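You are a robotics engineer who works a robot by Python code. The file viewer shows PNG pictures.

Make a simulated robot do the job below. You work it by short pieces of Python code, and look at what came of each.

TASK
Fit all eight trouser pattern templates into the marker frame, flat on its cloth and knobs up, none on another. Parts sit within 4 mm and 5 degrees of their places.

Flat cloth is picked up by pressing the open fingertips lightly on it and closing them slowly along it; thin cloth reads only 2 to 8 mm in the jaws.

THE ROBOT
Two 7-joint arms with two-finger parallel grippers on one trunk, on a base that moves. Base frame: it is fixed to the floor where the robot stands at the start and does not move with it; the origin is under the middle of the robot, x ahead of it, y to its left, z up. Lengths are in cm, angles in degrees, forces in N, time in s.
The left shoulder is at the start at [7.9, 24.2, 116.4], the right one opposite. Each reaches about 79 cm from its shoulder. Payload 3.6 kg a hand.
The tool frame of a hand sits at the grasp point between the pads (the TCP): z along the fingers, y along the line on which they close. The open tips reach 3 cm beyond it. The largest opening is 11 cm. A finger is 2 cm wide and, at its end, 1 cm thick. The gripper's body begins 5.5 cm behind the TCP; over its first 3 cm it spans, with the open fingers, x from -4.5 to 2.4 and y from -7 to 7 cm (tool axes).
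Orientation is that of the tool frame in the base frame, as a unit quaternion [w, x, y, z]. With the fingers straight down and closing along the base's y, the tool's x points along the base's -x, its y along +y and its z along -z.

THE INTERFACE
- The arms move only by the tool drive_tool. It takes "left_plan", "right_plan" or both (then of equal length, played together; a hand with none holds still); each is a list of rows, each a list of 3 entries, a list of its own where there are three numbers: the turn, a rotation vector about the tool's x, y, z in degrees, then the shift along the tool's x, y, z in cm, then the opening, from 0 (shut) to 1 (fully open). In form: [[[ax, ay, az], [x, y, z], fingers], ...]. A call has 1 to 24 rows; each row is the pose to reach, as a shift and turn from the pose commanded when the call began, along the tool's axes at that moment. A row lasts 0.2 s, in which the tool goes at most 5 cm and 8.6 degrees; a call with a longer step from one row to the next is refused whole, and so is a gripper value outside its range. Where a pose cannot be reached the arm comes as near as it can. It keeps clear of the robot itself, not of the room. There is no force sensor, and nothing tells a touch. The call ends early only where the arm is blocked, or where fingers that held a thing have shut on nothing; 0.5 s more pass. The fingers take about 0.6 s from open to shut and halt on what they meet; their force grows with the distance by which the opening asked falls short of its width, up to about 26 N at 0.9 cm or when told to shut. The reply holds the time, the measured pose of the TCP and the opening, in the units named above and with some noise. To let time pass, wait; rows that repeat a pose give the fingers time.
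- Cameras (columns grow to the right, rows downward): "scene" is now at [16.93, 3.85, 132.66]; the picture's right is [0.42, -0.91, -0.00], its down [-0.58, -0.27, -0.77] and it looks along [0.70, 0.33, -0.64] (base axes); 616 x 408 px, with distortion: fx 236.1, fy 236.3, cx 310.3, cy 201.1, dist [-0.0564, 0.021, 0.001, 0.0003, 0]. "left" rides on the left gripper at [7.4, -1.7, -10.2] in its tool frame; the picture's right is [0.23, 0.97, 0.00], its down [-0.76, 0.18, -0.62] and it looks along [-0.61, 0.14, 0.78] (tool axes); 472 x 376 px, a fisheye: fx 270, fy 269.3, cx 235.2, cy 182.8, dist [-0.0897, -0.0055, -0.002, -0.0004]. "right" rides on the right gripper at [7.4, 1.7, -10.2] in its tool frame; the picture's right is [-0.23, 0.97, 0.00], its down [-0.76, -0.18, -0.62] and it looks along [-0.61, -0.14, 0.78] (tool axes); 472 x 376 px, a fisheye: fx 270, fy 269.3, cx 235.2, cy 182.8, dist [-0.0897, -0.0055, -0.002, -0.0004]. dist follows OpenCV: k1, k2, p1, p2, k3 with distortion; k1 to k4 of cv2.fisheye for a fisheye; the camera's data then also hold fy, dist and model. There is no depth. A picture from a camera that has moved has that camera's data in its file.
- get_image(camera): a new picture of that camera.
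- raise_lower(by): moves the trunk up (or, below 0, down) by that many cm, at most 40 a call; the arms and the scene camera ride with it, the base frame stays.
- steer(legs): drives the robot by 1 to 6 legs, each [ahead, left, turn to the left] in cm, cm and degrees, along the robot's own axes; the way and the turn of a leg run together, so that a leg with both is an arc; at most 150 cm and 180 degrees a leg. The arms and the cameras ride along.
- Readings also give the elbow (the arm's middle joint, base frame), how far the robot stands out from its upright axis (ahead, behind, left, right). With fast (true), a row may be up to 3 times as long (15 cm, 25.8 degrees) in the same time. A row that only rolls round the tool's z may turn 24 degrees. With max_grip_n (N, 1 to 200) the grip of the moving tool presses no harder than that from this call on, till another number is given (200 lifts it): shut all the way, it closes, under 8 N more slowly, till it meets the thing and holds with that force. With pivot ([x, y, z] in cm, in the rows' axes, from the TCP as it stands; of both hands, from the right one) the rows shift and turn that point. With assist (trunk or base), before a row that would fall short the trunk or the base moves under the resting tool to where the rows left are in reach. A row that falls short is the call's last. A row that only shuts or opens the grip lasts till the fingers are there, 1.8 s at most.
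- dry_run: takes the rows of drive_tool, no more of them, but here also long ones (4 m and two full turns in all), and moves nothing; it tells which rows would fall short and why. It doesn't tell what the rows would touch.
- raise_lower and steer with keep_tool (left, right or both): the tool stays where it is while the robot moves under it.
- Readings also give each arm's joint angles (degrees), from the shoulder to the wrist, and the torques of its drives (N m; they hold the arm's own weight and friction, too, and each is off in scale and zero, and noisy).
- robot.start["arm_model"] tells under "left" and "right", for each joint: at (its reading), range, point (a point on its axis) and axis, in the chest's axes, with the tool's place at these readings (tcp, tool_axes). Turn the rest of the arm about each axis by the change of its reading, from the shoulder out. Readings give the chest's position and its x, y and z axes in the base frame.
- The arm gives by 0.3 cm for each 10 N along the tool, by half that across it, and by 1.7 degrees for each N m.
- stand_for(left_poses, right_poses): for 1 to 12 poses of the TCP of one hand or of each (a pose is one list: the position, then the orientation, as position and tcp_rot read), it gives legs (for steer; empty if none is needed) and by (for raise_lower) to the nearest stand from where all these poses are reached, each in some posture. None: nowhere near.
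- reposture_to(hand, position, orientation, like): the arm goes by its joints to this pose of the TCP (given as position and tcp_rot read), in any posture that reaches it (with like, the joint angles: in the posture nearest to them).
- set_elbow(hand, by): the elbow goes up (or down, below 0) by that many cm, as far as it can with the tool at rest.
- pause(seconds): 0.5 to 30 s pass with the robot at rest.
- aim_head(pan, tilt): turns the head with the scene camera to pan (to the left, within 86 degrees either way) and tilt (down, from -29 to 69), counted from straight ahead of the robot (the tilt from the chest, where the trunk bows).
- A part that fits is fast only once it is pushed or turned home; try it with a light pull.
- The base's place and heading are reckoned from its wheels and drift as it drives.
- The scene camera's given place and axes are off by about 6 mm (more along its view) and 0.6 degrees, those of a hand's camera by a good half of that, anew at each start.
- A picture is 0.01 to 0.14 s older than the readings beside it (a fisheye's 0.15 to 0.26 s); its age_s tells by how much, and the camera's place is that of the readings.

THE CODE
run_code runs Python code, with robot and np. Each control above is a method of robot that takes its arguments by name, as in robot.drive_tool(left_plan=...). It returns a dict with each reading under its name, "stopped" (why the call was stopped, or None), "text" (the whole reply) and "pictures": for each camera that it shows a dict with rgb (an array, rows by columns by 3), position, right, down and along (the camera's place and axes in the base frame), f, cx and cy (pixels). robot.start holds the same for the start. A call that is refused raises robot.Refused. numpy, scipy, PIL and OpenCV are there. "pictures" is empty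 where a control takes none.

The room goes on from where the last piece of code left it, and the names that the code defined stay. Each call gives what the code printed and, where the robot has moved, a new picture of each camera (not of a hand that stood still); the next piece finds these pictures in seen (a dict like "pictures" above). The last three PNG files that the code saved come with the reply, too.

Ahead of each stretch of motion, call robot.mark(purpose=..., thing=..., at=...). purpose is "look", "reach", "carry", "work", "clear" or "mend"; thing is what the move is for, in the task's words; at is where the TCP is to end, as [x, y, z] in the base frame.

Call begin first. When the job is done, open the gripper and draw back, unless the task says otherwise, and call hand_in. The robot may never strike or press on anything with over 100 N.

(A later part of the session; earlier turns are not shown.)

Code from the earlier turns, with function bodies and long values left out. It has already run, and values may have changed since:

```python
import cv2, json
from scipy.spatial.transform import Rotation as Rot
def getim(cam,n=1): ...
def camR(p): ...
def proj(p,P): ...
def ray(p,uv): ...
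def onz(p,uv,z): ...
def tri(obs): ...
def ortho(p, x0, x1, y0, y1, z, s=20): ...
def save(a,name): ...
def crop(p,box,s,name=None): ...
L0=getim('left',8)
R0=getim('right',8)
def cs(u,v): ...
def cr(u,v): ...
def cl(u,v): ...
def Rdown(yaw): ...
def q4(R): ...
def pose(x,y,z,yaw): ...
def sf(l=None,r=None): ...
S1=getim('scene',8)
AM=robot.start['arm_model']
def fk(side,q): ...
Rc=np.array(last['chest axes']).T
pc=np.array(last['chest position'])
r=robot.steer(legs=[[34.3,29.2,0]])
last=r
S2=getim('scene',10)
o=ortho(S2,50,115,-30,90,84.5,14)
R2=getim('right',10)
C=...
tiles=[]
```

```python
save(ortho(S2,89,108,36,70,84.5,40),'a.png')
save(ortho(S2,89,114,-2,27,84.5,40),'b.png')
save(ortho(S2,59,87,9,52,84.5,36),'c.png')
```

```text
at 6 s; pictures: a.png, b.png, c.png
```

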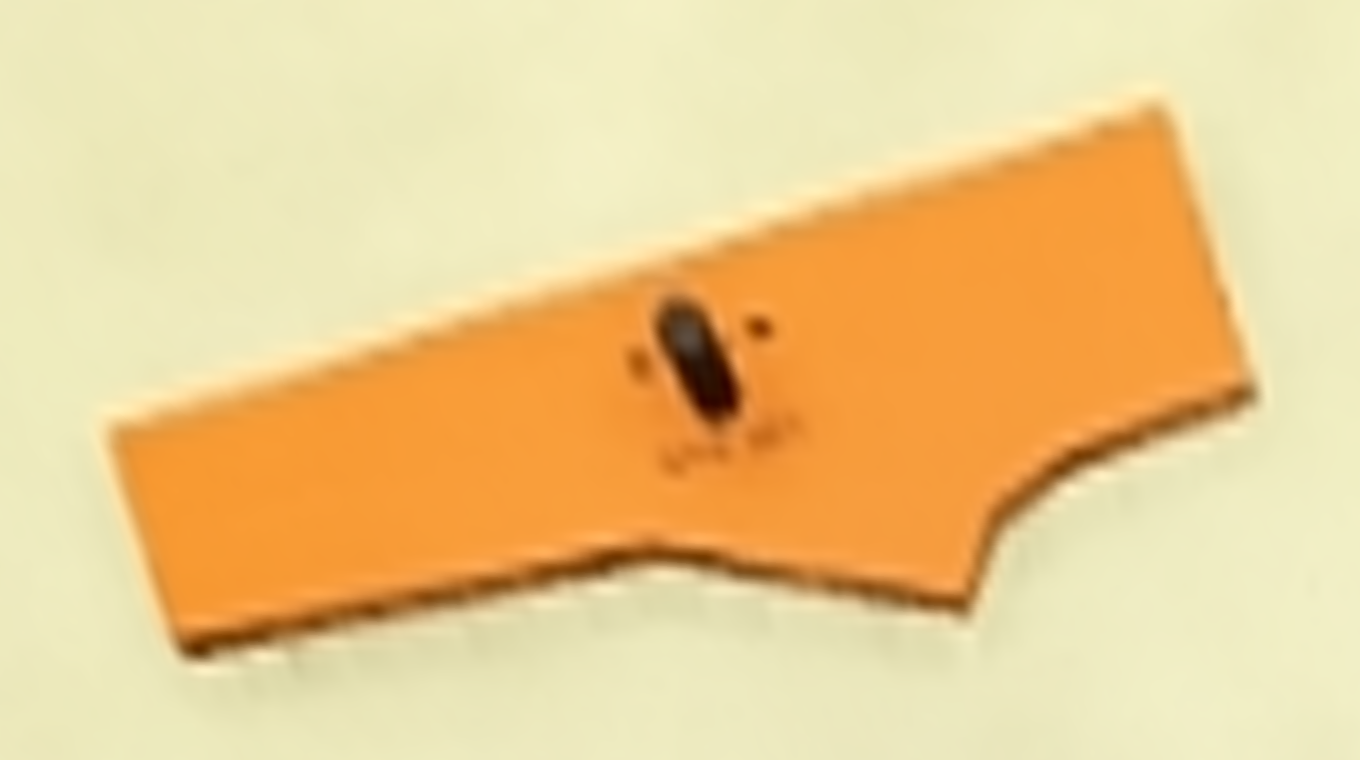

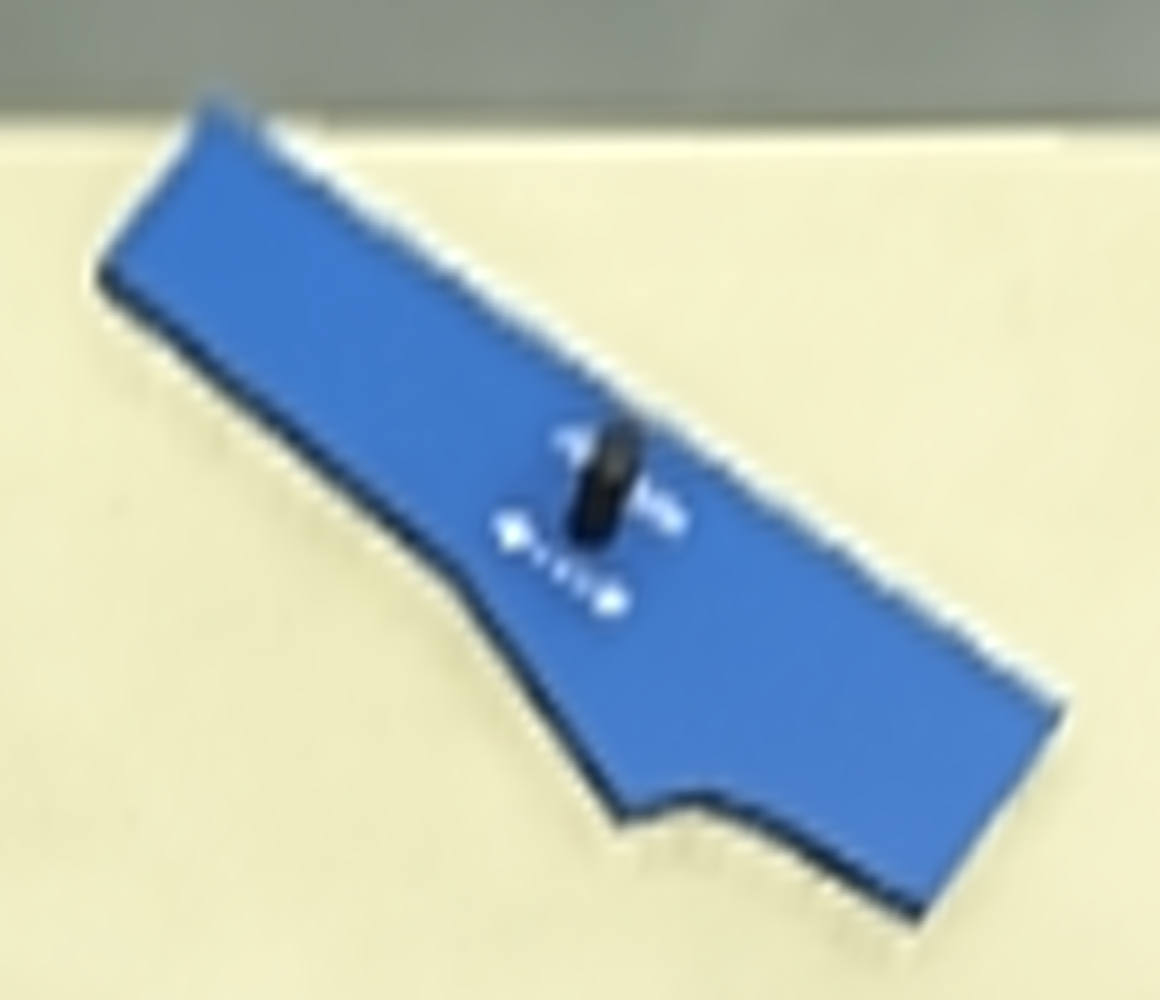

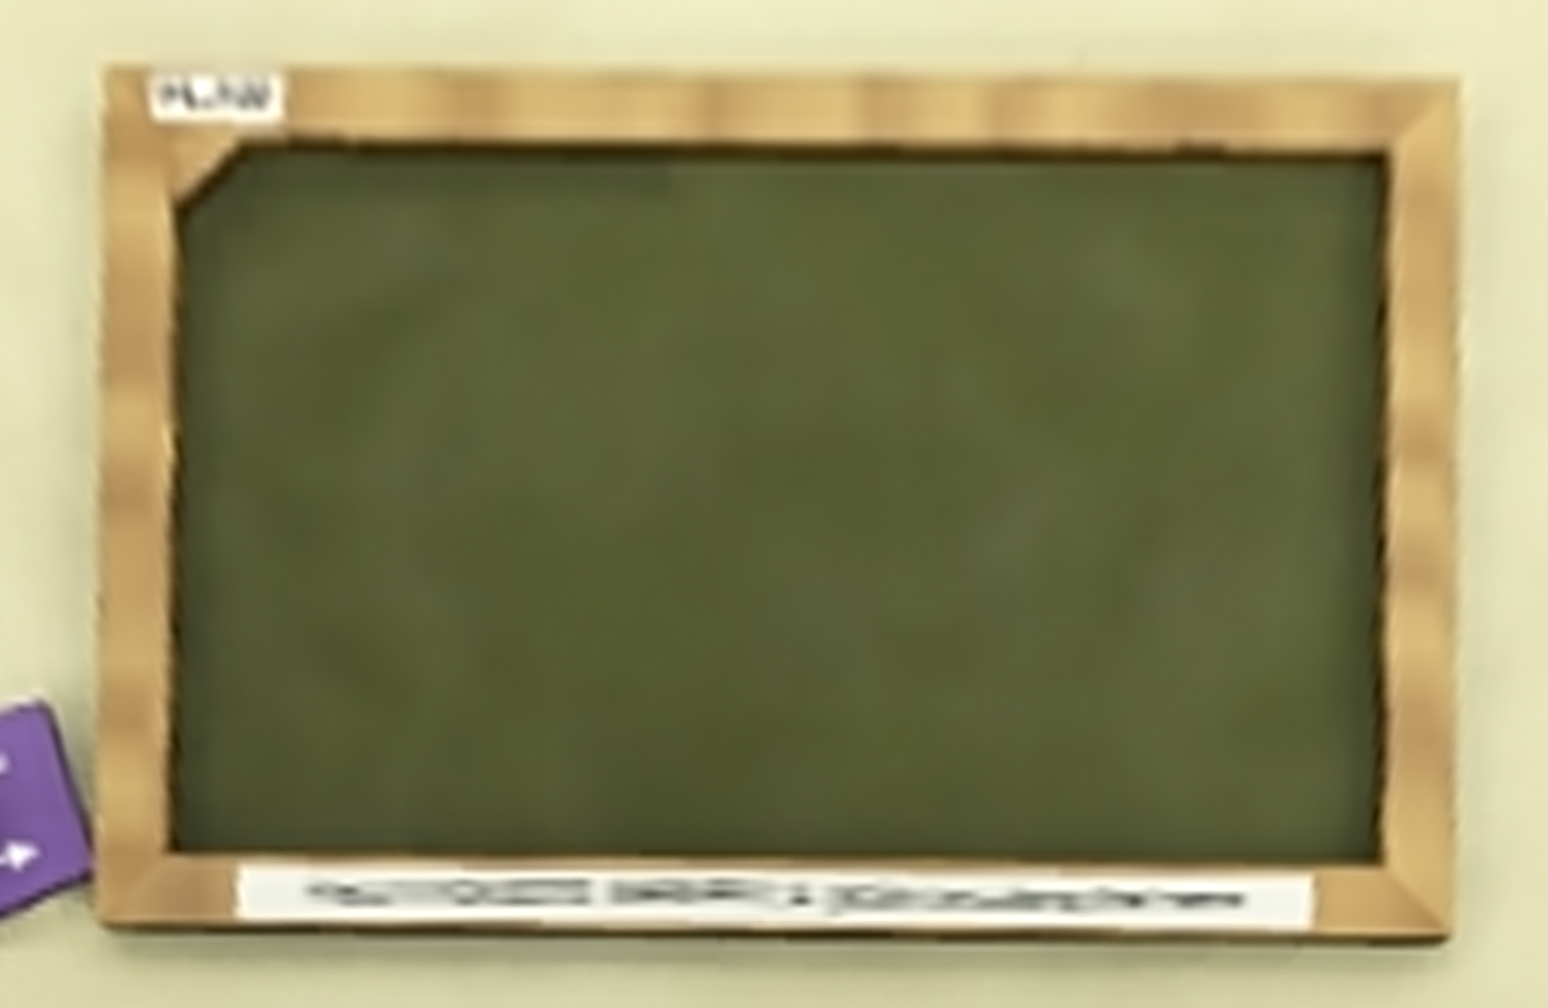

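```python
def px2(pts,x1,y1,s,ox=0,oy=0): 
    a=np.array(pts,float); return np.c_[x1-(a[:,1]-oy)/s, y1-(a[:,0]-ox)/s]
P0={};K0={};G0={}
def addp(n,poly,knob,grain,*a):
    P0[n]=px2(poly,*a);K0[n]=px2([knob],*a)[0];g=px2(grain,*a);G0[n]=np.degrees(np.arctan2(*(g[1]-g[0])[::-1]))
addp('orange',[(106,428),(1163,98),(1256,378),(1072,450),(995,505),(965,597),(657,540),(183,638)],(716,398),[(106,428),(1163,98)],108,70,40)
addp('blue',[(215,90),(1068,706),(918,908),(765,815),(697,789),(626,808),(464,570),(100,260)],(590,522),[(215,90),(1068,706)],114,27,40)
addp('teal',[(66,238),(265,112),(412,47),(378,275),(330,338),(172,434)],(247,241),[(203,319),(337,253)],88,87,36,0,0)
addp('yellow',[(672,127),(846,85),(866,388),(624,388)],(750,252),[(789,176),(807,318)],69,82,36,504,0)
addp('purple',[(1118,187),(1348,116),(1400,288),(1180,380)],(1257,243),[(1198,308),(1346,268)],70.8,60.3,36,1008,0)
addp('pink',[(105,645),(175,628),(450,708),(382,852),(123,882)],(255,760),[(175,727),(255,709)],99.3,-6,36,0,504)
addp('red',[(648,607),(828,623),(878,675),(882,740),(866,906),(648,869),(632,680)],(762,748),[(725,668),(701,819)],79,-0.7,36,504,504)
addp('white',[(1158,627),(1328,670),(1381,757),(1354,873),(1156,822)],(1262,749),[(1322,697),(1291,833)],68.5,9.3,36,1008,504)
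F0=px2([(243,141),(1390,152),(1385,862),(168,853),(174,204)],87,52,36)
COL=dict(orange=(250,155,55),blue=(60,120,205),teal=(50,165,160),yellow=(245,220,60),purple=(130,85,170),pink=(250,190,210),red=(220,80,80),white=(240,240,240))
def rot2(a): a=np.radians(a); return np.array([[np.cos(a),-np.sin(a)],[np.sin(a),np.cos(a)]])
def area(P): return abs(np.sum(P[:,0]*np.roll(P[:,1],-1)-P[:,1]*np.roll(P[:,0],-1)))/2
img=np.full((900,1600,3),90,np.uint8)
pos=dict(orange=(430,150),blue=(1200,150),teal=(200,450),yellow=(600,450),purple=(1000,450),pink=(200,750),red=(600,750),white=(1000,750))
for n in P0:
    Q=(P0[n]-K0[n])@rot2(-90-G0[n]).T; U=np.c_[-Q[:,1],-Q[:,0]]
    cv2.fillPoly(img,[(U*26+pos[n]).astype(np.int32)],COL[n]);cv2.circle(img,pos[n],18,(0,0,0),-1)
    e=np.roll(U,-1,0)-U
    print(n,'turn',round(-90-G0[n],1),'area',round(area(U),1),[(round(np.hypot(*d),2),round(np.degrees(np.arctan2(-d[1],d[0])))) for d in e])
    for a,d in zip(U,e): cv2.putText(img,'%.1f'%np.hypot(*d),tuple(((a+d/2)*26+pos[n]).astype(int).tolist()),0,.6,(0,0,0),2)
print(area(F0),sum(area(P) for P in P0.values()),np.linalg.norm(np.roll(F0,-1,0)-F0,axis=1))
save(img,'a.png')
```

```text
orange turn -17.3 area 202.9 [(np.float64(27.68), 0), (np.float64(7.38), -89), (np.float64(4.94), -176), (np.float64(2.37), -162), (np.float64(2.42), -125), (np.float64(7.83), 152), (np.float64(12.1), 174), (np.float64(5.59), 93)]
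blue turn 35.8 area 167.0 [(np.float64(26.3), 0), (np.float64(6.29), -91), (np.float64(4.48), -175), (np.float64(1.82), -165), (np.float64(1.84), -129), (np.float64(7.2), 160), (np.float64(11.95), 175), (np.float64(5.13), 92)]
teal turn -26.2 area 54.2 [(np.float64(6.54), 6), (np.float64(4.46), -2), (np.float64(6.4), -125), (np.float64(2.2), -154), (np.float64(5.14), -175), (np.float64(6.19), 92)]
yellow turn 82.8 area 45.0 [(np.float64(4.97), 96), (np.float64(8.43), -3), (np.float64(6.72), -97), (np.float64(7.37), 162)]
purple turn -15.1 area 35.3 [(np.float64(6.69), 2), (np.float64(4.99), -88), (np.float64(6.62), -172), (np.float64(5.63), 93)]
pink turn -12.7 area 48.7 [(np.float64(2.0), 1), (np.float64(7.96), -29), (np.float64(4.42), -128), (np.float64(7.24), 174), (np.float64(6.6), 82)]
red turn -261.0 area 48.4 [(np.float64(5.02), 94), (np.float64(2.0), 53), (np.float64(1.81), 13), (np.float64(4.63), 4), (np.float64(6.14), -91), (np.float64(5.27), -166), (np.float64(2.08), 177)]
white turn -257.2 area 31.1 [(np.float64(4.87), 89), (np.float64(2.83), 44), (np.float64(3.31), 0), (np.float64(5.68), -92), (np.float64(5.42), -168)]
665.897762345679 632.6114313271611 [31.86257625 19.72271126 33.80647995 18.02854818  2.59540192]
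at 6 s; pictures: a.png
```

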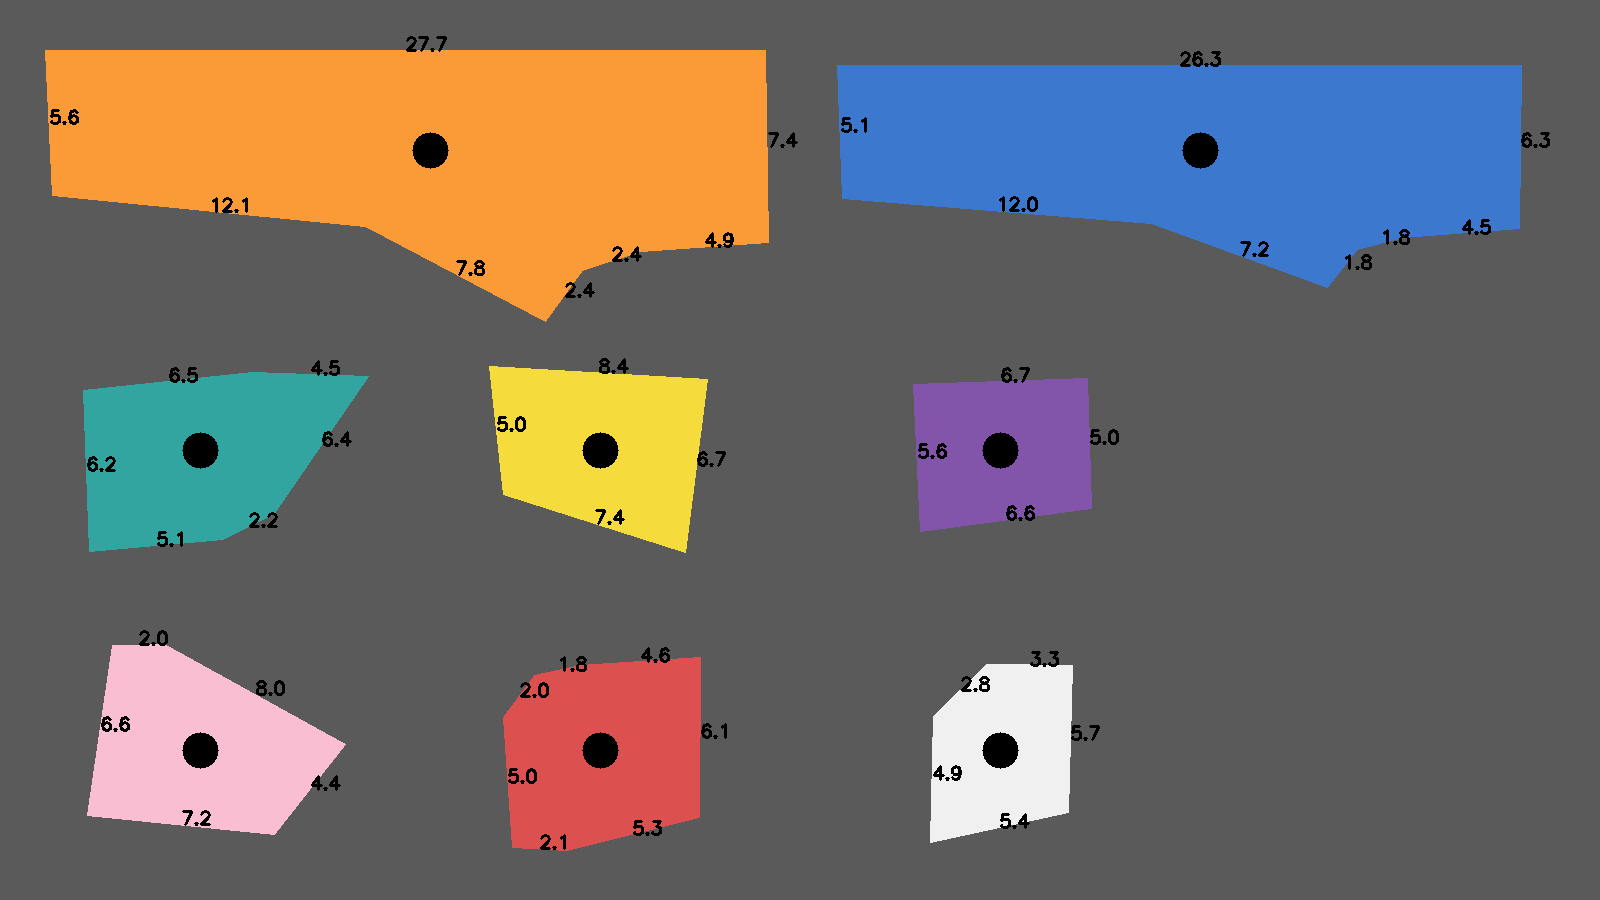

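```python
from scipy.optimize import least_squares, minimize
Rc=np.array(last['chest axes']).T; pc=np.array(last['chest position'])
def ikstep(side,q,P,Rt,it=30,center=0.0):
    rg=np.array(AM[side]['range']); q=np.array(q,float)
    Pt=Rc.T@(np.array(P)-pc); Rtc=Rc.T@Rt
    for k in range(it):
        p,R,pts,axs=fk(side,q)
        e=np.r_[Pt-p,20*cv2.Rodrigues(Rtc@R.T)[0].ravel()]
        J=np.vstack([np.cross(axs,p-pts).T,20*axs.T])
        w=np.ones(7)
        for tr in range(3):
            Jw=J*w; Ji=Jw.T@np.linalg.inv(Jw@Jw.T+0.3*np.eye(6))
            u=(q-rg.mean(1))/(rg[:,1]-rg[:,0])*2
            dq=w*(Ji@e+(np.eye(7)-Ji@Jw)@(-center*u**5)*(k<it-8))
            qn=q+np.degrees(dq); bad=(qn<rg[:,0])|(qn>rg[:,1])
            if not bad.any(): break
            w[bad]=0
        q=np.clip(qn,rg[:,0],rg[:,1])
        if center==0 and np.linalg.norm(e)<0.01: break
    return q,np.linalg.norm(e),Rc@pts[3]+pc
def simpath(side,q,wps,center=0.02,start=None):
    cur=np.array(start,float)
    for w in wps:
        w=np.array(w,float); n=int(max(np.linalg.norm(w[:3]-cur[:3])/4,abs(w[3]-cur[3])/15,1)); me=0
        for i in range(1,n+1):
            a=cur+(w-cur)*i/n; q,e,el=ikstep(side,q,a[:3],Rdown(a[3]).as_matrix(),14,center); me=max(me,e)
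        print(side,w,q.round(0),'err',round(me,2),'elbow',el.round(0)); cur=w
    return q
simpath('left',last['left_joint angles'],[(98,52,87,0),(79,27,87,0),(64,53,87,0),(66,17,87,0),(81,80,87,0),(72,18,87,0),(62,75,87,0),(74,36,87,0)],start=last['left_position']+[0])
simpath('right',last['right_joint angles'],[(101,12,87,0),(66.5,35,87,0),(61.5,2,87,0),(79.5,44,87,0),(72,-8,87,0),(73,43,87,0),(92,-13,87,0),(72,28,87,0)],start=last['right_position']+[0])
```

```text
left [98. 52. 87.  0.] [-59. 143.  41.  88. 123. -50.  52.] err 9.01 elbow [ 67.  71. 124.]
left [79. 27. 87.  0.] [-59. 143.  54. 115. 130. -48.  63.] err 17.01 elbow [ 67.  71. 124.]
left [64. 53. 87.  0.] [-55. 132.  32. 144.  85. -64. 112.] err 13.66 elbow [ 63.  76. 124.]
left [66. 17. 87.  0.] [-59. 142.  58. 140.  93. -42. 111.] err 23.02 elbow [ 67.  71. 125.]
left [81. 80. 87.  0.] [-54. 114.  32.  85. 124. -68.  29.] err 20.0 elbow [ 56.  82. 120.]
left [72. 18. 87.  0.] [-62. 147.  57. 127. 101. -43.  97.] err 20.23 elbow [ 69.  69. 123.]
left [62. 75. 87.  0.] [ -37.   61.   38.  130.  105. -115.   57.] err 16.92 elbow [ 34.  82. 105.]
left [74. 36. 87.  0.] [  62.   23.  -69.  113.  110. -136.  131.] err 0.0 elbow [67. 63. 99.]
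right [101.  12.  87.   0.] [  98.   14. -113.   48. -102.   80. -167.] err 2.6 elbow [ 73.   0. 114.]
right [66.5 35.  87.   0. ] [ 100.   -1. -110.  109. -120.   84.  -94.] err 0.0 elbow [ 73.   9. 116.]
right [61.5  2.  87.   0. ] [  89.   74. -108.  141. -137.   91. -137.] err 2.31 elbow [ 53. -24. 114.]
right [79.5 44.  87.   0. ] [  89.  -16.  -98.   60. -126.   97. -132.] err 1.4 elbow [ 71.  17. 111.]
right [72. -8. 87.  0.] [ 103.   79. -115.  122. -126.   85. -161.] err 0.0 elbow [ 50. -25. 116.]
right [73. 43. 87.  0.] [  93.  -12. -103.   80. -122.   93. -115.] err 0.0 elbow [ 72.  15. 112.]
right [ 92. -13.  87.   0.] [ 101.   54. -113.   81. -116.   74. -164.] err 4.85 elbow [ 62. -18. 116.]
right [72. 28. 87.  0.] [ 109.    9. -120.  111. -110.   71. -101.] err 3.19 elbow [ 73.   3. 120.]
at 6 s; pictures: none, as the robot has not moved
```

```python
def rod(a,deg): return cv2.Rodrigues(np.array(a,float)/np.linalg.norm(a)*np.radians(deg))[0]
def unit(v): v=np.array(v,float); return v/np.linalg.norm(v)
def pk1(a,u,v):
    u=u-a*(a@u);v=v-a*(a@v); return np.degrees(np.arctan2(a@np.cross(u,v),u@v))
def dav(a1,a2,a3,R):
    u=a3;v=R@a3;c=a1@a2
    al=(c*(a2@u)-a1@v)/(c*c-1);be=(c*(a1@v)-a2@u)/(c*c-1);n=np.cross(a1,a2)
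    g2=(1-al*al-be*be-2*al*be*c)/(n@n)
    if g2<0: return []
    out=[]
    for g in (np.sqrt(g2),-np.sqrt(g2)):
        z=al*a1+be*a2+g*n; t2=pk1(a2,u,z);t1=pk1(a1,z,v)
        R3=(rod(a1,t1)@rod(a2,t2)).T@R; w=unit(np.cross(a3,a2)); out.append(np.array([t1,t2,pk1(a3,w,R3@w)]))
    return out
wrap=lambda a:(np.array(a)+180)%360-180
def ika(side,P,Rt,sw):
    # sw: 0 elbow down, 90 elbow outward, 180 up
    m=AM[side];A=[unit(a) for a in m['axis']];pt=np.array(m['point']);at=np.array(m['at']);rg=np.array(m['range'])
    T0=np.array(m['tool_axes']).T; Pt=Rc.T@(np.array(P)-pc); Rr=Rc.T@Rt@T0.T
    W=Pt+Rr@(pt[5]-m['tcp']);S=pt[1];d=np.linalg.norm(W-S)
    qs=np.linspace(12,144,133); key='_d'+side
    if key not in AM: AM[key]=np.array([np.linalg.norm(pt[3]+rod(A[3],t-at[3])@(pt[5]-pt[3])-S) for t in qs])
    ds=AM[key]
    if d>ds.max() or d<ds.min(): return []
    q4_=np.interp(-d,-ds,qs); W0=pt[3]+rod(A[3],q4_-at[3])@(pt[5]-pt[3])
    u0=unit(W0-S);e0=pt[3]-S;e0=unit(e0-u0*(u0@e0))
    u=unit(W-S);dn=Rc.T@np.array([0,0,-1.]);dn=unit(dn-u*(u@dn));e=rod(u,sw*(1 if side=='left' else -1))@dn
    Rs=np.c_[u,e,np.cross(u,e)]@np.c_[u0,e0,np.cross(u0,e0)].T
    out=[]
    for s in dav(A[0],A[1],A[2],Rs):
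        for w in dav(A[4],A[5],A[6],(Rs@rod(A[3],q4_-at[3])).T@Rr):
            q=wrap(np.r_[s,q4_-at[3],w]+at)
            if np.all(q[:4]>=rg[:4,0]) and np.all(q[:4]<=rg[:4,1]): out.append((q,Rc@(S+Rs@(pt[3]-S))+pc))
    return out
TG={'left':[(98,52,87),(79,27,87),(64,53,87),(66,17,87),(81,80,87),(72,18,87),(62,75,87),(74,36,87)],
'right':[(101,12,87),(66.5,35,87),(61.5,2,87),(79.5,44,87),(72,-8,87),(73,43,87),(92,-13,87),(72,28,87)]}
for s in TG:
    for P in TG[s]:
        print(s,P)
        for sw in (50,80,110,140):
            o=ika(s,P,Rdown(0).as_matrix(),sw)
            o=sorted(o,key=lambda a:a[0][5]*(1 if s=='left' else -1))
            if o: print('   ',sw,o[0][0].round().astype(int),o[-1][0][4:].round().astype(int),o[0][1].round())
print(AM['_dleft'].max(),AM['_dleft'].min())
CMD={s:(np.array(last[s+'_position']),Rot.from_quat(np.roll(last[s+'_tcp_rot'],-1))) for s in ('left','right')}
def row(side,P,R,g):
    P0_,R0_=CMD[side]
    return [(R0_.inv()*R).as_rotvec(degrees=True).tolist(),R0_.inv().apply(np.array(P,float)-P0_).tolist(),float(g)]
print(robot.dry_run(left_plan=[row('left',(98,52,95),Rdown(0),1),row('left',(98,52,87),Rdown(0),1),row('left',(79,27,87),Rdown(-17),1)]))
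print(robot.dry_run(right_plan=[row('right',(101,12,95),Rdown(70),1),row('right',(101,12,87),Rdown(70),1),row('right',(66.5,35,87),Rdown(-74),1)]))
```

```text
left (98, 52, 87)
    50 [  73   17  -48   50   90 -119   62] [-171  119  161] [ 70.  61. 105.]
    80 [  85   22  -80   50  108 -102   59] [-135  102  176] [ 71.  63. 109.]
    110 [  98   21 -112   50  128  -85   52] [-101   85 -177] [ 72.  62. 114.]
    140 [ 108   13 -142   50  153  -71   40] [ -66   71 -179] [ 73.  59. 119.]
left (79, 27, 87)
    50 [  63    3  -65   90  104 -138  124] [ 179  138 -160] [68. 53. 99.]
    80 [  83    8  -89   90  108 -107  116] [-140  107 -132] [ 72.  55. 108.]
    110 [ 103    4 -114   90  116  -79  107] [-108   79 -118] [ 73.  53. 117.]
    140 [ 120   -8 -135   90  133  -53   91] [ -75   53 -117] [ 72.  47. 125.]
left (64, 53, 87)
    50 [  20   44  -28  144  126 -164  134] [157 164 165] [49. 75. 94.]
    80 [  55   63  -69  144  101 -114  114] [-155  114 -142] [ 55.  80. 106.]
    110 [ 112   58 -132  144   90  -79  111] [-135   79 -114] [ 61.  79. 118.]
    140 [-46 145  20 144  77 -46 115] [-127   46  -89] [ 65.  71. 129.]
left (66, 17, 87)
    50 [  61  -11  -78   95  106 -140  149] [ 178  140 -139] [66. 45. 98.]
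    80 [  83  -10  -96   95  108 -108  140] [-141  108 -109] [ 71.  45. 107.]
    110 [ 104  -15 -112   95  115  -78  130] [-110   78  -94] [ 72.  43. 118.]
left (81, 80, 87)
    50 [  33   51   -6   85  102 -136   51] [-180  136  129] [53. 78. 99.]
    80 [  49   69  -43   85  108 -107   44] [-140  107  156] [ 52.  82. 108.]
    110 [ 109   72 -123   85  118  -79   34] [-107   79  169] [ 54.  83. 117.]
    140 [-46 125  12  85 136 -55  19] [-73  55 169] [ 59.  79. 124.]
left (72, 18, 87)
    50 [  64  -10  -73   86  103 -136  136] [-180  136 -146] [67. 46. 99.]
    80 [  83   -7  -93   86  108 -107  128] [-140  107 -119] [ 71.  47. 108.]
    110 [ 103  -12 -113   86  117  -79  119] [-107   79 -106] [ 72.  45. 117.]
    140 [ 120  -22 -130   86  135  -55  103] [ -74   55 -106] [ 69.  40. 125.]
left (62, 75, 87)
    50 [ -14   41   34  130  122 -157   74] [165 157 118] [35. 75. 95.]
    80 [ -39   62   39  130  105 -112   56] [-149  112  163] [ 34.  82. 106.]
    110 [ 72 104 -90 130  99 -77  50] [-124   77 -173] [ 38.  85. 119.]
    140 [  3 118 -39 130  96 -43  45] [-106   43 -158] [ 46.  82. 129.]
left (74, 36, 87)
    50 [  55   19  -61  113  114 -149  136] [ 172  149 -166] [65. 62. 96.]
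    80 [  80   26  -89  113  107 -110  123] [-144  110 -128] [ 70.  65. 107.]
    110 [ 106   20 -117  113  107  -77  114] [-116   77 -109] [ 72.  62. 118.]
    140 [ 125    5 -139  113  114  -46  102] [ -90   46 -102] [ 71.  55. 128.]
right (101, 12, 87)
    50 [  85   -1  -51   14 -163  102  160] [  81 -102   44] [ 73.   8. 110.]
    80 [  88    0  -81   14 -131   98  164] [109 -98  44] [ 73.   8. 111.]
    110 [  92    0 -111   14  -99   93  166] [136 -93  41] [ 73.   8. 111.]
    140 [  95   -2 -141   14  -67   89  165] [165 -89  37] [ 73.   8. 112.]
right (66.5, 35, 87)
    50 [  59    1  -75  109  174  147 -145] [ 112 -147  154] [66.  8. 97.]
    80 [  82    3  -95  109 -143  109 -109] [ 107 -109  141] [ 72.   7. 107.]
    110 [ 105   -3 -114  109 -114   77  -91] [109 -77 132] [ 73.  10. 118.]
    140 [ 125  -15 -130  109  -86   47  -85] [119 -47 119] [ 69.  16. 127.]
right (61.5, 2, 87)
right (79.5, 44, 87)
    50 [  70  -19  -69   60 -173  124 -153] [  93 -124  113] [ 67.  18. 103.]
    80 [  84  -16  -91   60 -137  104 -136] [ 108 -104  109] [ 70.  17. 109.]
    110 [  99  -19 -113   60 -103   83 -127] [125 -83 101] [ 71.  18. 115.]
right (72, -8, 87)
    50 [ 14  47  -1 122 169 153 141] [ 118 -153   90] [ 47. -17.  95.]
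    80 [  27   72  -28  122 -146  111 -178] [ 106 -111   74] [ 48. -24. 107.]
    110 [ 125   75 -141  122 -120   77 -156] [103 -76  67] [ 52. -24. 119.]
    140 [ -34  129    4  122  -97   44 -145] [106 -44  58] [ 58. -19. 129.]
right (73, 43, 87)
    50 [  65  -13  -73   80 -178  133 -147] [ 100 -133  131] [ 67.  15. 100.]
    80 [  84  -11  -93   80 -139  106 -122] [ 108 -106  125] [ 71.  14. 108.]
    110 [ 102  -15 -112   80 -106   80 -110] [120 -80 116] [ 71.  16. 117.]
right (92, -13, 87)
    50 [  61   39  -33   63 -174  125  141] [  94 -125   48] [ 63. -13. 103.]
    80 [  77   49  -70   63 -137  104  159] [ 108 -104   45] [ 63. -16. 109.]
    110 [ 100   48 -113   63 -103   83  169] [125 -83  36] [ 65. -16. 115.]
    140 [-65 142  30  63 -68  65 167] [148 -65  22] [ 67. -13. 121.]
right (72, 28, 87)
    50 [  57   12  -67  111  173  148 -158] [ 113 -148  142] [66.  1. 97.]
    80 [  82   17  -91  111 -144  110 -121] [ 107 -110  129] [ 71.  -1. 107.]
    110 [ 105   11 -116  111 -115   77 -103] [108 -77 120] [ 73.   2. 118.]
    140 [ 124   -3 -136  111  -88   46  -96] [117 -46 108] [ 71.   9. 128.]
60.28495840857801 24.194484093304656
{'stopped': None, 'text': 'left hand would fall short: row 1, 2, 3 (row 1: joint 1, 2 at its end (1 is at the shoulder); short by 5.8 cm and 0.0 degrees; another posture of the arm reaches the last pose; with assist the robot looks for a place from which the rows are in reach)', 'left hand would fall short': 'row 1, 2, 3 (row 1: joint 1, 2 at its end (1 is at the shoulder); short by 5.8 cm and 0.0 degrees; another posture of the arm reaches the last pose; with assist the robot looks for a place from which the rows are in reach)', 'pictures': {}}
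{'stopped': None, 'text': 'right hand would fall short: row 1, 2, 3 (row 1: joint 7 at its end (1 is at the shoulder); short by 23.7 cm and 45.0 degrees; another posture of the arm reaches the last pose; with assist the robot looks for a place from which the rows are in reach)', 'right hand would fall short': 'row 1, 2, 3 (row 1: joint 7 at its end (1 is at the shoulder); short by 23.7 cm and 45.0 degrees; another posture of the arm reaches the last pose; with assist the robot looks for a place from which the rows are in reach)', 'pictures': {}}
at 6 s; pictures: scene
```

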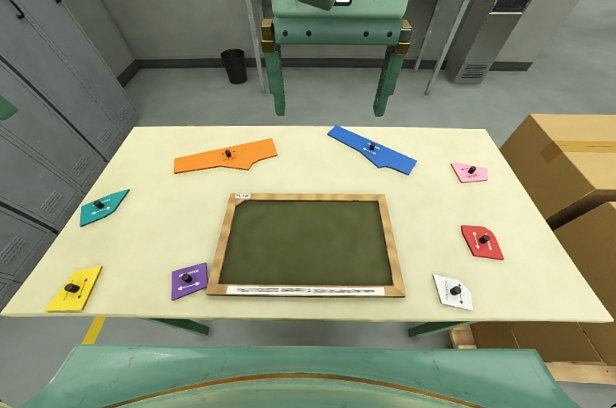

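```python
print({n:K0[n].round(1) for n in K0})
for s in ('left','right'):
    ds=AM['_d'+s]; i=ds.argmax(); print(12+i); ds[:i]=ds[i]+1e-4*np.arange(i,0,-1)
o=[a for a in ika('left',(97.7,52.6,98),Rdown(17.3).as_matrix(),95) if a[0][5]<0]; print(o)
qL=o[0][0]; q0=np.array(last['left_joint angles'])
for t in np.linspace(0,1,11):
    p,R,pts,_=fk('left',q0+(qL-q0)*t); print((Rc@p+pc).round(1),(Rc@R)[:,2].round(2),(Rc@pts[3]+pc).round(1))
print(robot.dry_run(right_plan=[row('right',(100.5,12.3,97),Rdown(-36),1),row('right',(100.5,12.3,88),Rdown(-36),1),row('right',(100.,12.3,93),Rdown(-36),1),row('right',(66.5,35,93),Rdown(-179),1),row('right',(66.5,35,88),Rdown(-179),1)])['text'])
```

```text
{'orange': array([98. , 52.1]), 'blue': array([101. ,  12.2]), 'teal': array([81.3, 80.1]), 'yellow': array([62. , 75.2]), 'purple': array([64. , 53.4]), 'pink': array([ 92.2, -13.1]), 'red': array([72.2, -7.9]), 'white': array([61.7,  2.2])}
12
12
[(array([ 102.6016927 ,   26.0257046 ,  -95.53689658,   56.69700367,
        128.55656219, -106.74453284,   81.82152247]), array([ 71.43466996,  64.75129046, 117.74351788]))]
[ 72.1  70.  118.6] [ 0.01  0.   -1.  ] [ 44.4  78.7 135.3]
[ 72.3  75.4 116.4] [ 0.08 -0.14 -0.99] [ 42.5  81.8 130.4]
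[ 73.   79.  112.3] [ 0.13 -0.27 -0.95] [ 42.1  83.9 125. ]
[ 74.7  80.1 107.3] [ 0.14 -0.38 -0.91] [ 43.5  84.9 119.7]
[ 77.4  78.8 102.1] [ 0.13 -0.47 -0.87] [ 46.5  84.7 115.1]
[80.9 75.4 97.8] [ 0.07 -0.53 -0.85] [ 50.6  83.5 111.6]
[84.6 70.6 94.8] [ 0.01 -0.54 -0.84] [ 55.5  81.3 109.8]
[88.2 65.2 93.2] [-0.06 -0.49 -0.87] [ 60.6  78.1 109.6]
[91.5 60.  93.2] [-0.1  -0.38 -0.92] [ 65.3  74.2 111. ]
[94.6 55.8 94.7] [-0.08 -0.21 -0.97] [ 69.   69.7 113.9]
[97.7 52.6 98. ] [ 0. -0. -1.] [ 71.4  64.8 117.7]
every row is in reach
at 6 s; pictures: scene
```

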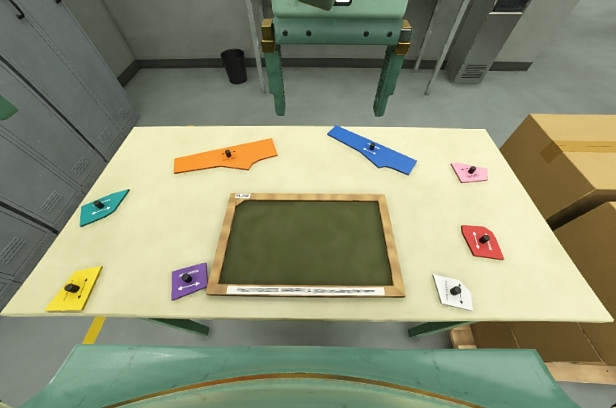

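```python
o=[a for a in ika('left',(97.5,52.6,101.5),Rdown(17.3).as_matrix(),90) if a[0][5]<0]
robot.mark(purpose="reach",thing="orange leg template",at=[97.5,52.6,101.5])
r=robot.reposture_to(hand='left',position=[97.5,52.6,101.5],orientation=q4(Rdown(17.3)),like=o[0][0].tolist()); print(r['text']); last=r
CMD['left']=(np.array([97.5,52.6,101.5]),Rdown(17.3))
L3=getim('left',10)
ps=[robot.get_image(camera='left')['pictures']['left'] for i in range(6)]
for p in ps: print(p['position'],p['right'],p['along'])
crop(L3,(0,0,472,260),3,'l.png')
```

```text
t: 9.3
left_position: [97.61, 52.63, 101.4]
left_tcp_rot: [0.001, -0.152, 0.988, 0.0]
left_gripper_width: 10.99
left_joint angles: [103.1, 26.3, -88.7, 57.0, 129.4, -115.5, 86.8]
left_joint torques: [22.62, 0.06, 5.79, -0.76, -0.09, 0.08, 0.04]
left_elbow: [71.22, 64.62, 118.33]
right_position: [75.29, 26.87, 116.8]
right_tcp_rot: [-0.001, 0.001, 1.0, 0.0]
right_gripper_width: 11.0
right_joint angles: [131.3, 16.8, -91.7, 97.2, -96.8, 114.7, -137.1]
right_joint torques: [14.72, 2.46, 6.43, -2.22, 0.02, 0.05, -0.03]
right_elbow: [68.21, -1.03, 132.76]
trunk travel left (down, up): [-28.1, 48.3]
robot x, y, heading: [34.28, 29.67, -0.4]
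stands out: [68.9, 32.0, 41.9, 35.9]
chest position: [40.2, 29.59, 116.76]
chest axes: [[0.9861, -0.0021, -0.1659], [0.0021, 1.0, -0.0002], [0.1659, -0.0002, 0.9861]]
head pan, tilt: [0.1, 55.0]
[ 91.04  48.74 111.69] [-0.5101  0.8602 -0.0009] [ 0.537   0.3176 -0.7815]
[ 91.04  48.74 111.69] [-0.5101  0.8602 -0.0009] [ 0.537   0.3176 -0.7815]
[ 91.04  48.74 111.69] [-0.5101  0.8602 -0.0009] [ 0.537   0.3176 -0.7815]
[ 91.04  48.74 111.69] [-0.5101  0.8602 -0.0009] [ 0.537   0.3176 -0.7815]
[ 91.04  48.74 111.69] [-0.5101  0.8602 -0.0009] [ 0.537   0.3176 -0.7815]
[ 91.04  48.74 111.69] [-0.5101  0.8602 -0.0009] [ 0.537   0.3176 -0.7815]
at 9 s; pictures: scene, left, l.png
```

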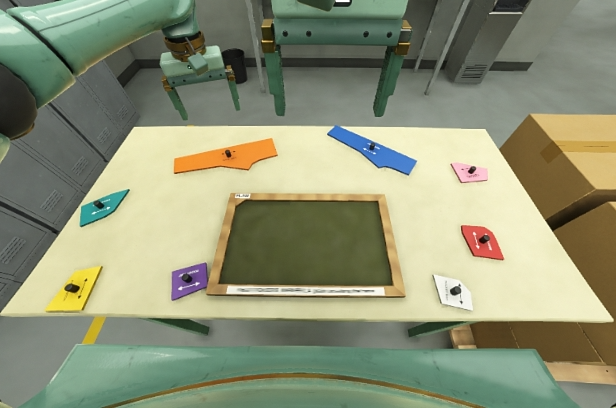

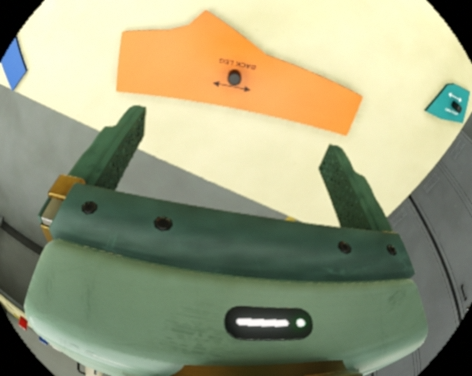

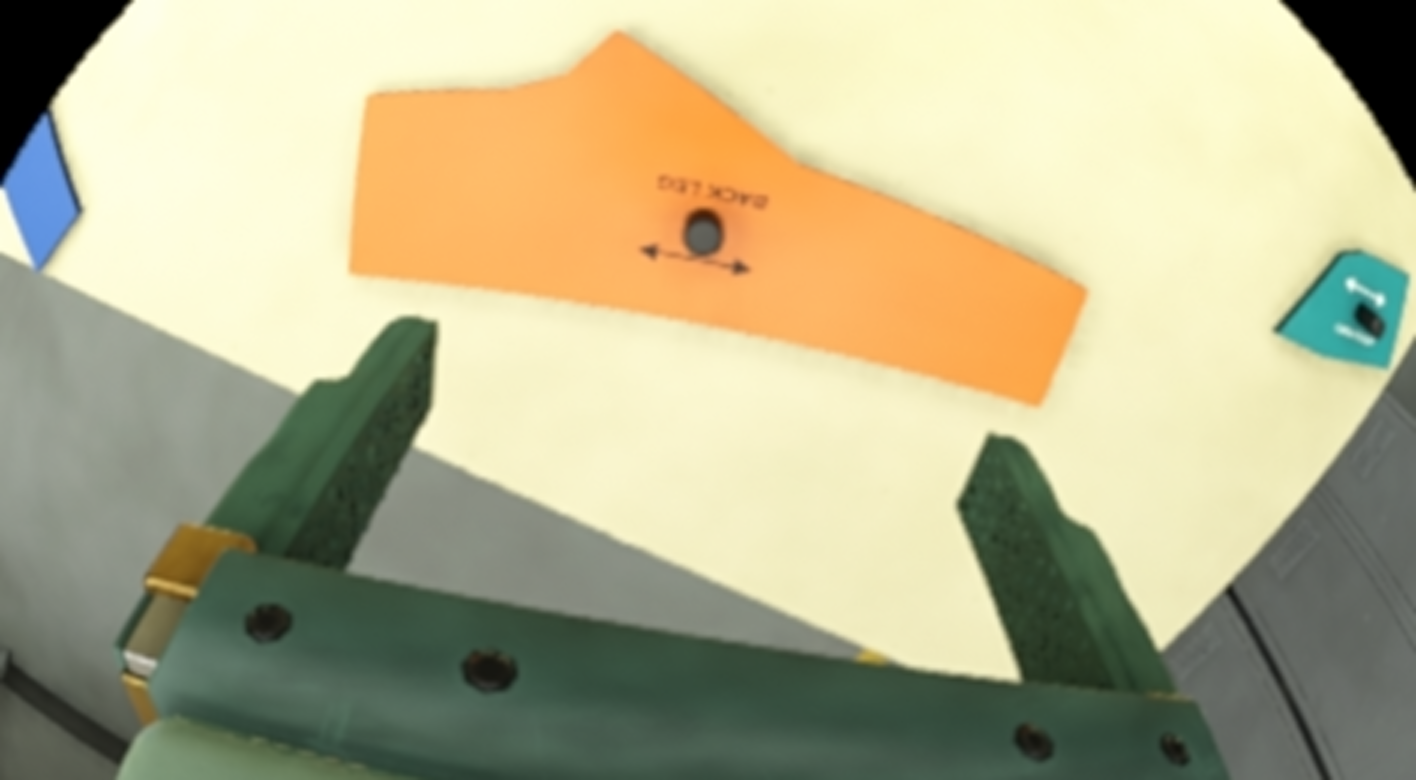

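```python
print(np.std([p['rgb'].astype(float) for p in ps],0).mean())
def Rq(q): return Rot.from_quat(np.roll(q,-1))
def mount(p,rd,side):
    Rt=Rq(rd[side+'_tcp_rot']).as_matrix(); return Rt.T@(p['position']-rd[side+'_position']),Rt.T@camR(p)
for p,rd,s in [(L0,robot.start,'left'),(L3,last,'left'),(R0,robot.start,'right'),(getim('right'),last,'right')]:
    t,R=mount(p,rd,s); print(s,t.round(3),R.T.round(4).tolist())
MT={'left':mount(L3,last,'left'),'right':mount(R0,robot.start,'right')}
def toolcam(s):
    p=dict(L0); t,R=MT[s]; p.update(position=t,right=R[:,0],down=R[:,1],along=R[:,2]); return p
tips=np.array([[1,-5.5,3],[-1,-5.5,3],[1,5.5,3],[-1,5.5,3],[1,-5.5,0],[-1,-5.5,0],[1,5.5,0],[-1,5.5,0]])
out=[]
for s,p in (('left',L3),('right',R2)):
    uv=proj(toolcam(s),tips); print(uv.round(1).tolist())
    a=crop(p,(90,95,400,225),5)
    for u in uv: cv2.circle(a,(int((u[0]-90+.5)*5),int((u[1]-95+.5)*5)),3,(255,0,0),-1)
    out.append(a)
save(np.vstack(out),'a.png')
```

```text
4.205714699884404
left [  7.433  -1.725 -10.153] [[0.2302, 0.9731, 0.0025], [-0.7599, 0.1813, -0.6243], [-0.608, 0.1418, 0.7812]]
left [  7.415  -1.738 -10.304] [[0.228, 0.9737, 0.0002], [-0.762, 0.1785, -0.6225], [-0.6061, 0.1418, 0.7826]]
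right [  7.34    1.62  -10.195] [[-0.2262, 0.9741, 0.0006], [-0.7617, -0.1765, -0.6234], [-0.6071, -0.1415, 0.7819]]
right [  7.464   1.885 -10.195] [[-0.2272, 0.9739, 0.0014], [-0.7617, -0.1768, -0.6233], [-0.6068, -0.1427, 0.782]]
[[143.1, 109.9], [141.1, 140.0], [327.9, 148.0], [315.7, 173.8], [124.6, 135.5], [124.8, 169.5], [343.3, 178.3], [327.6, 206.0]]
[[143.1, 147.0], [155.3, 173.1], [329.8, 109.1], [331.6, 139.5], [127.6, 177.5], [143.4, 205.6], [348.8, 134.8], [348.3, 169.1]]
at 9 s; pictures: a.png
```

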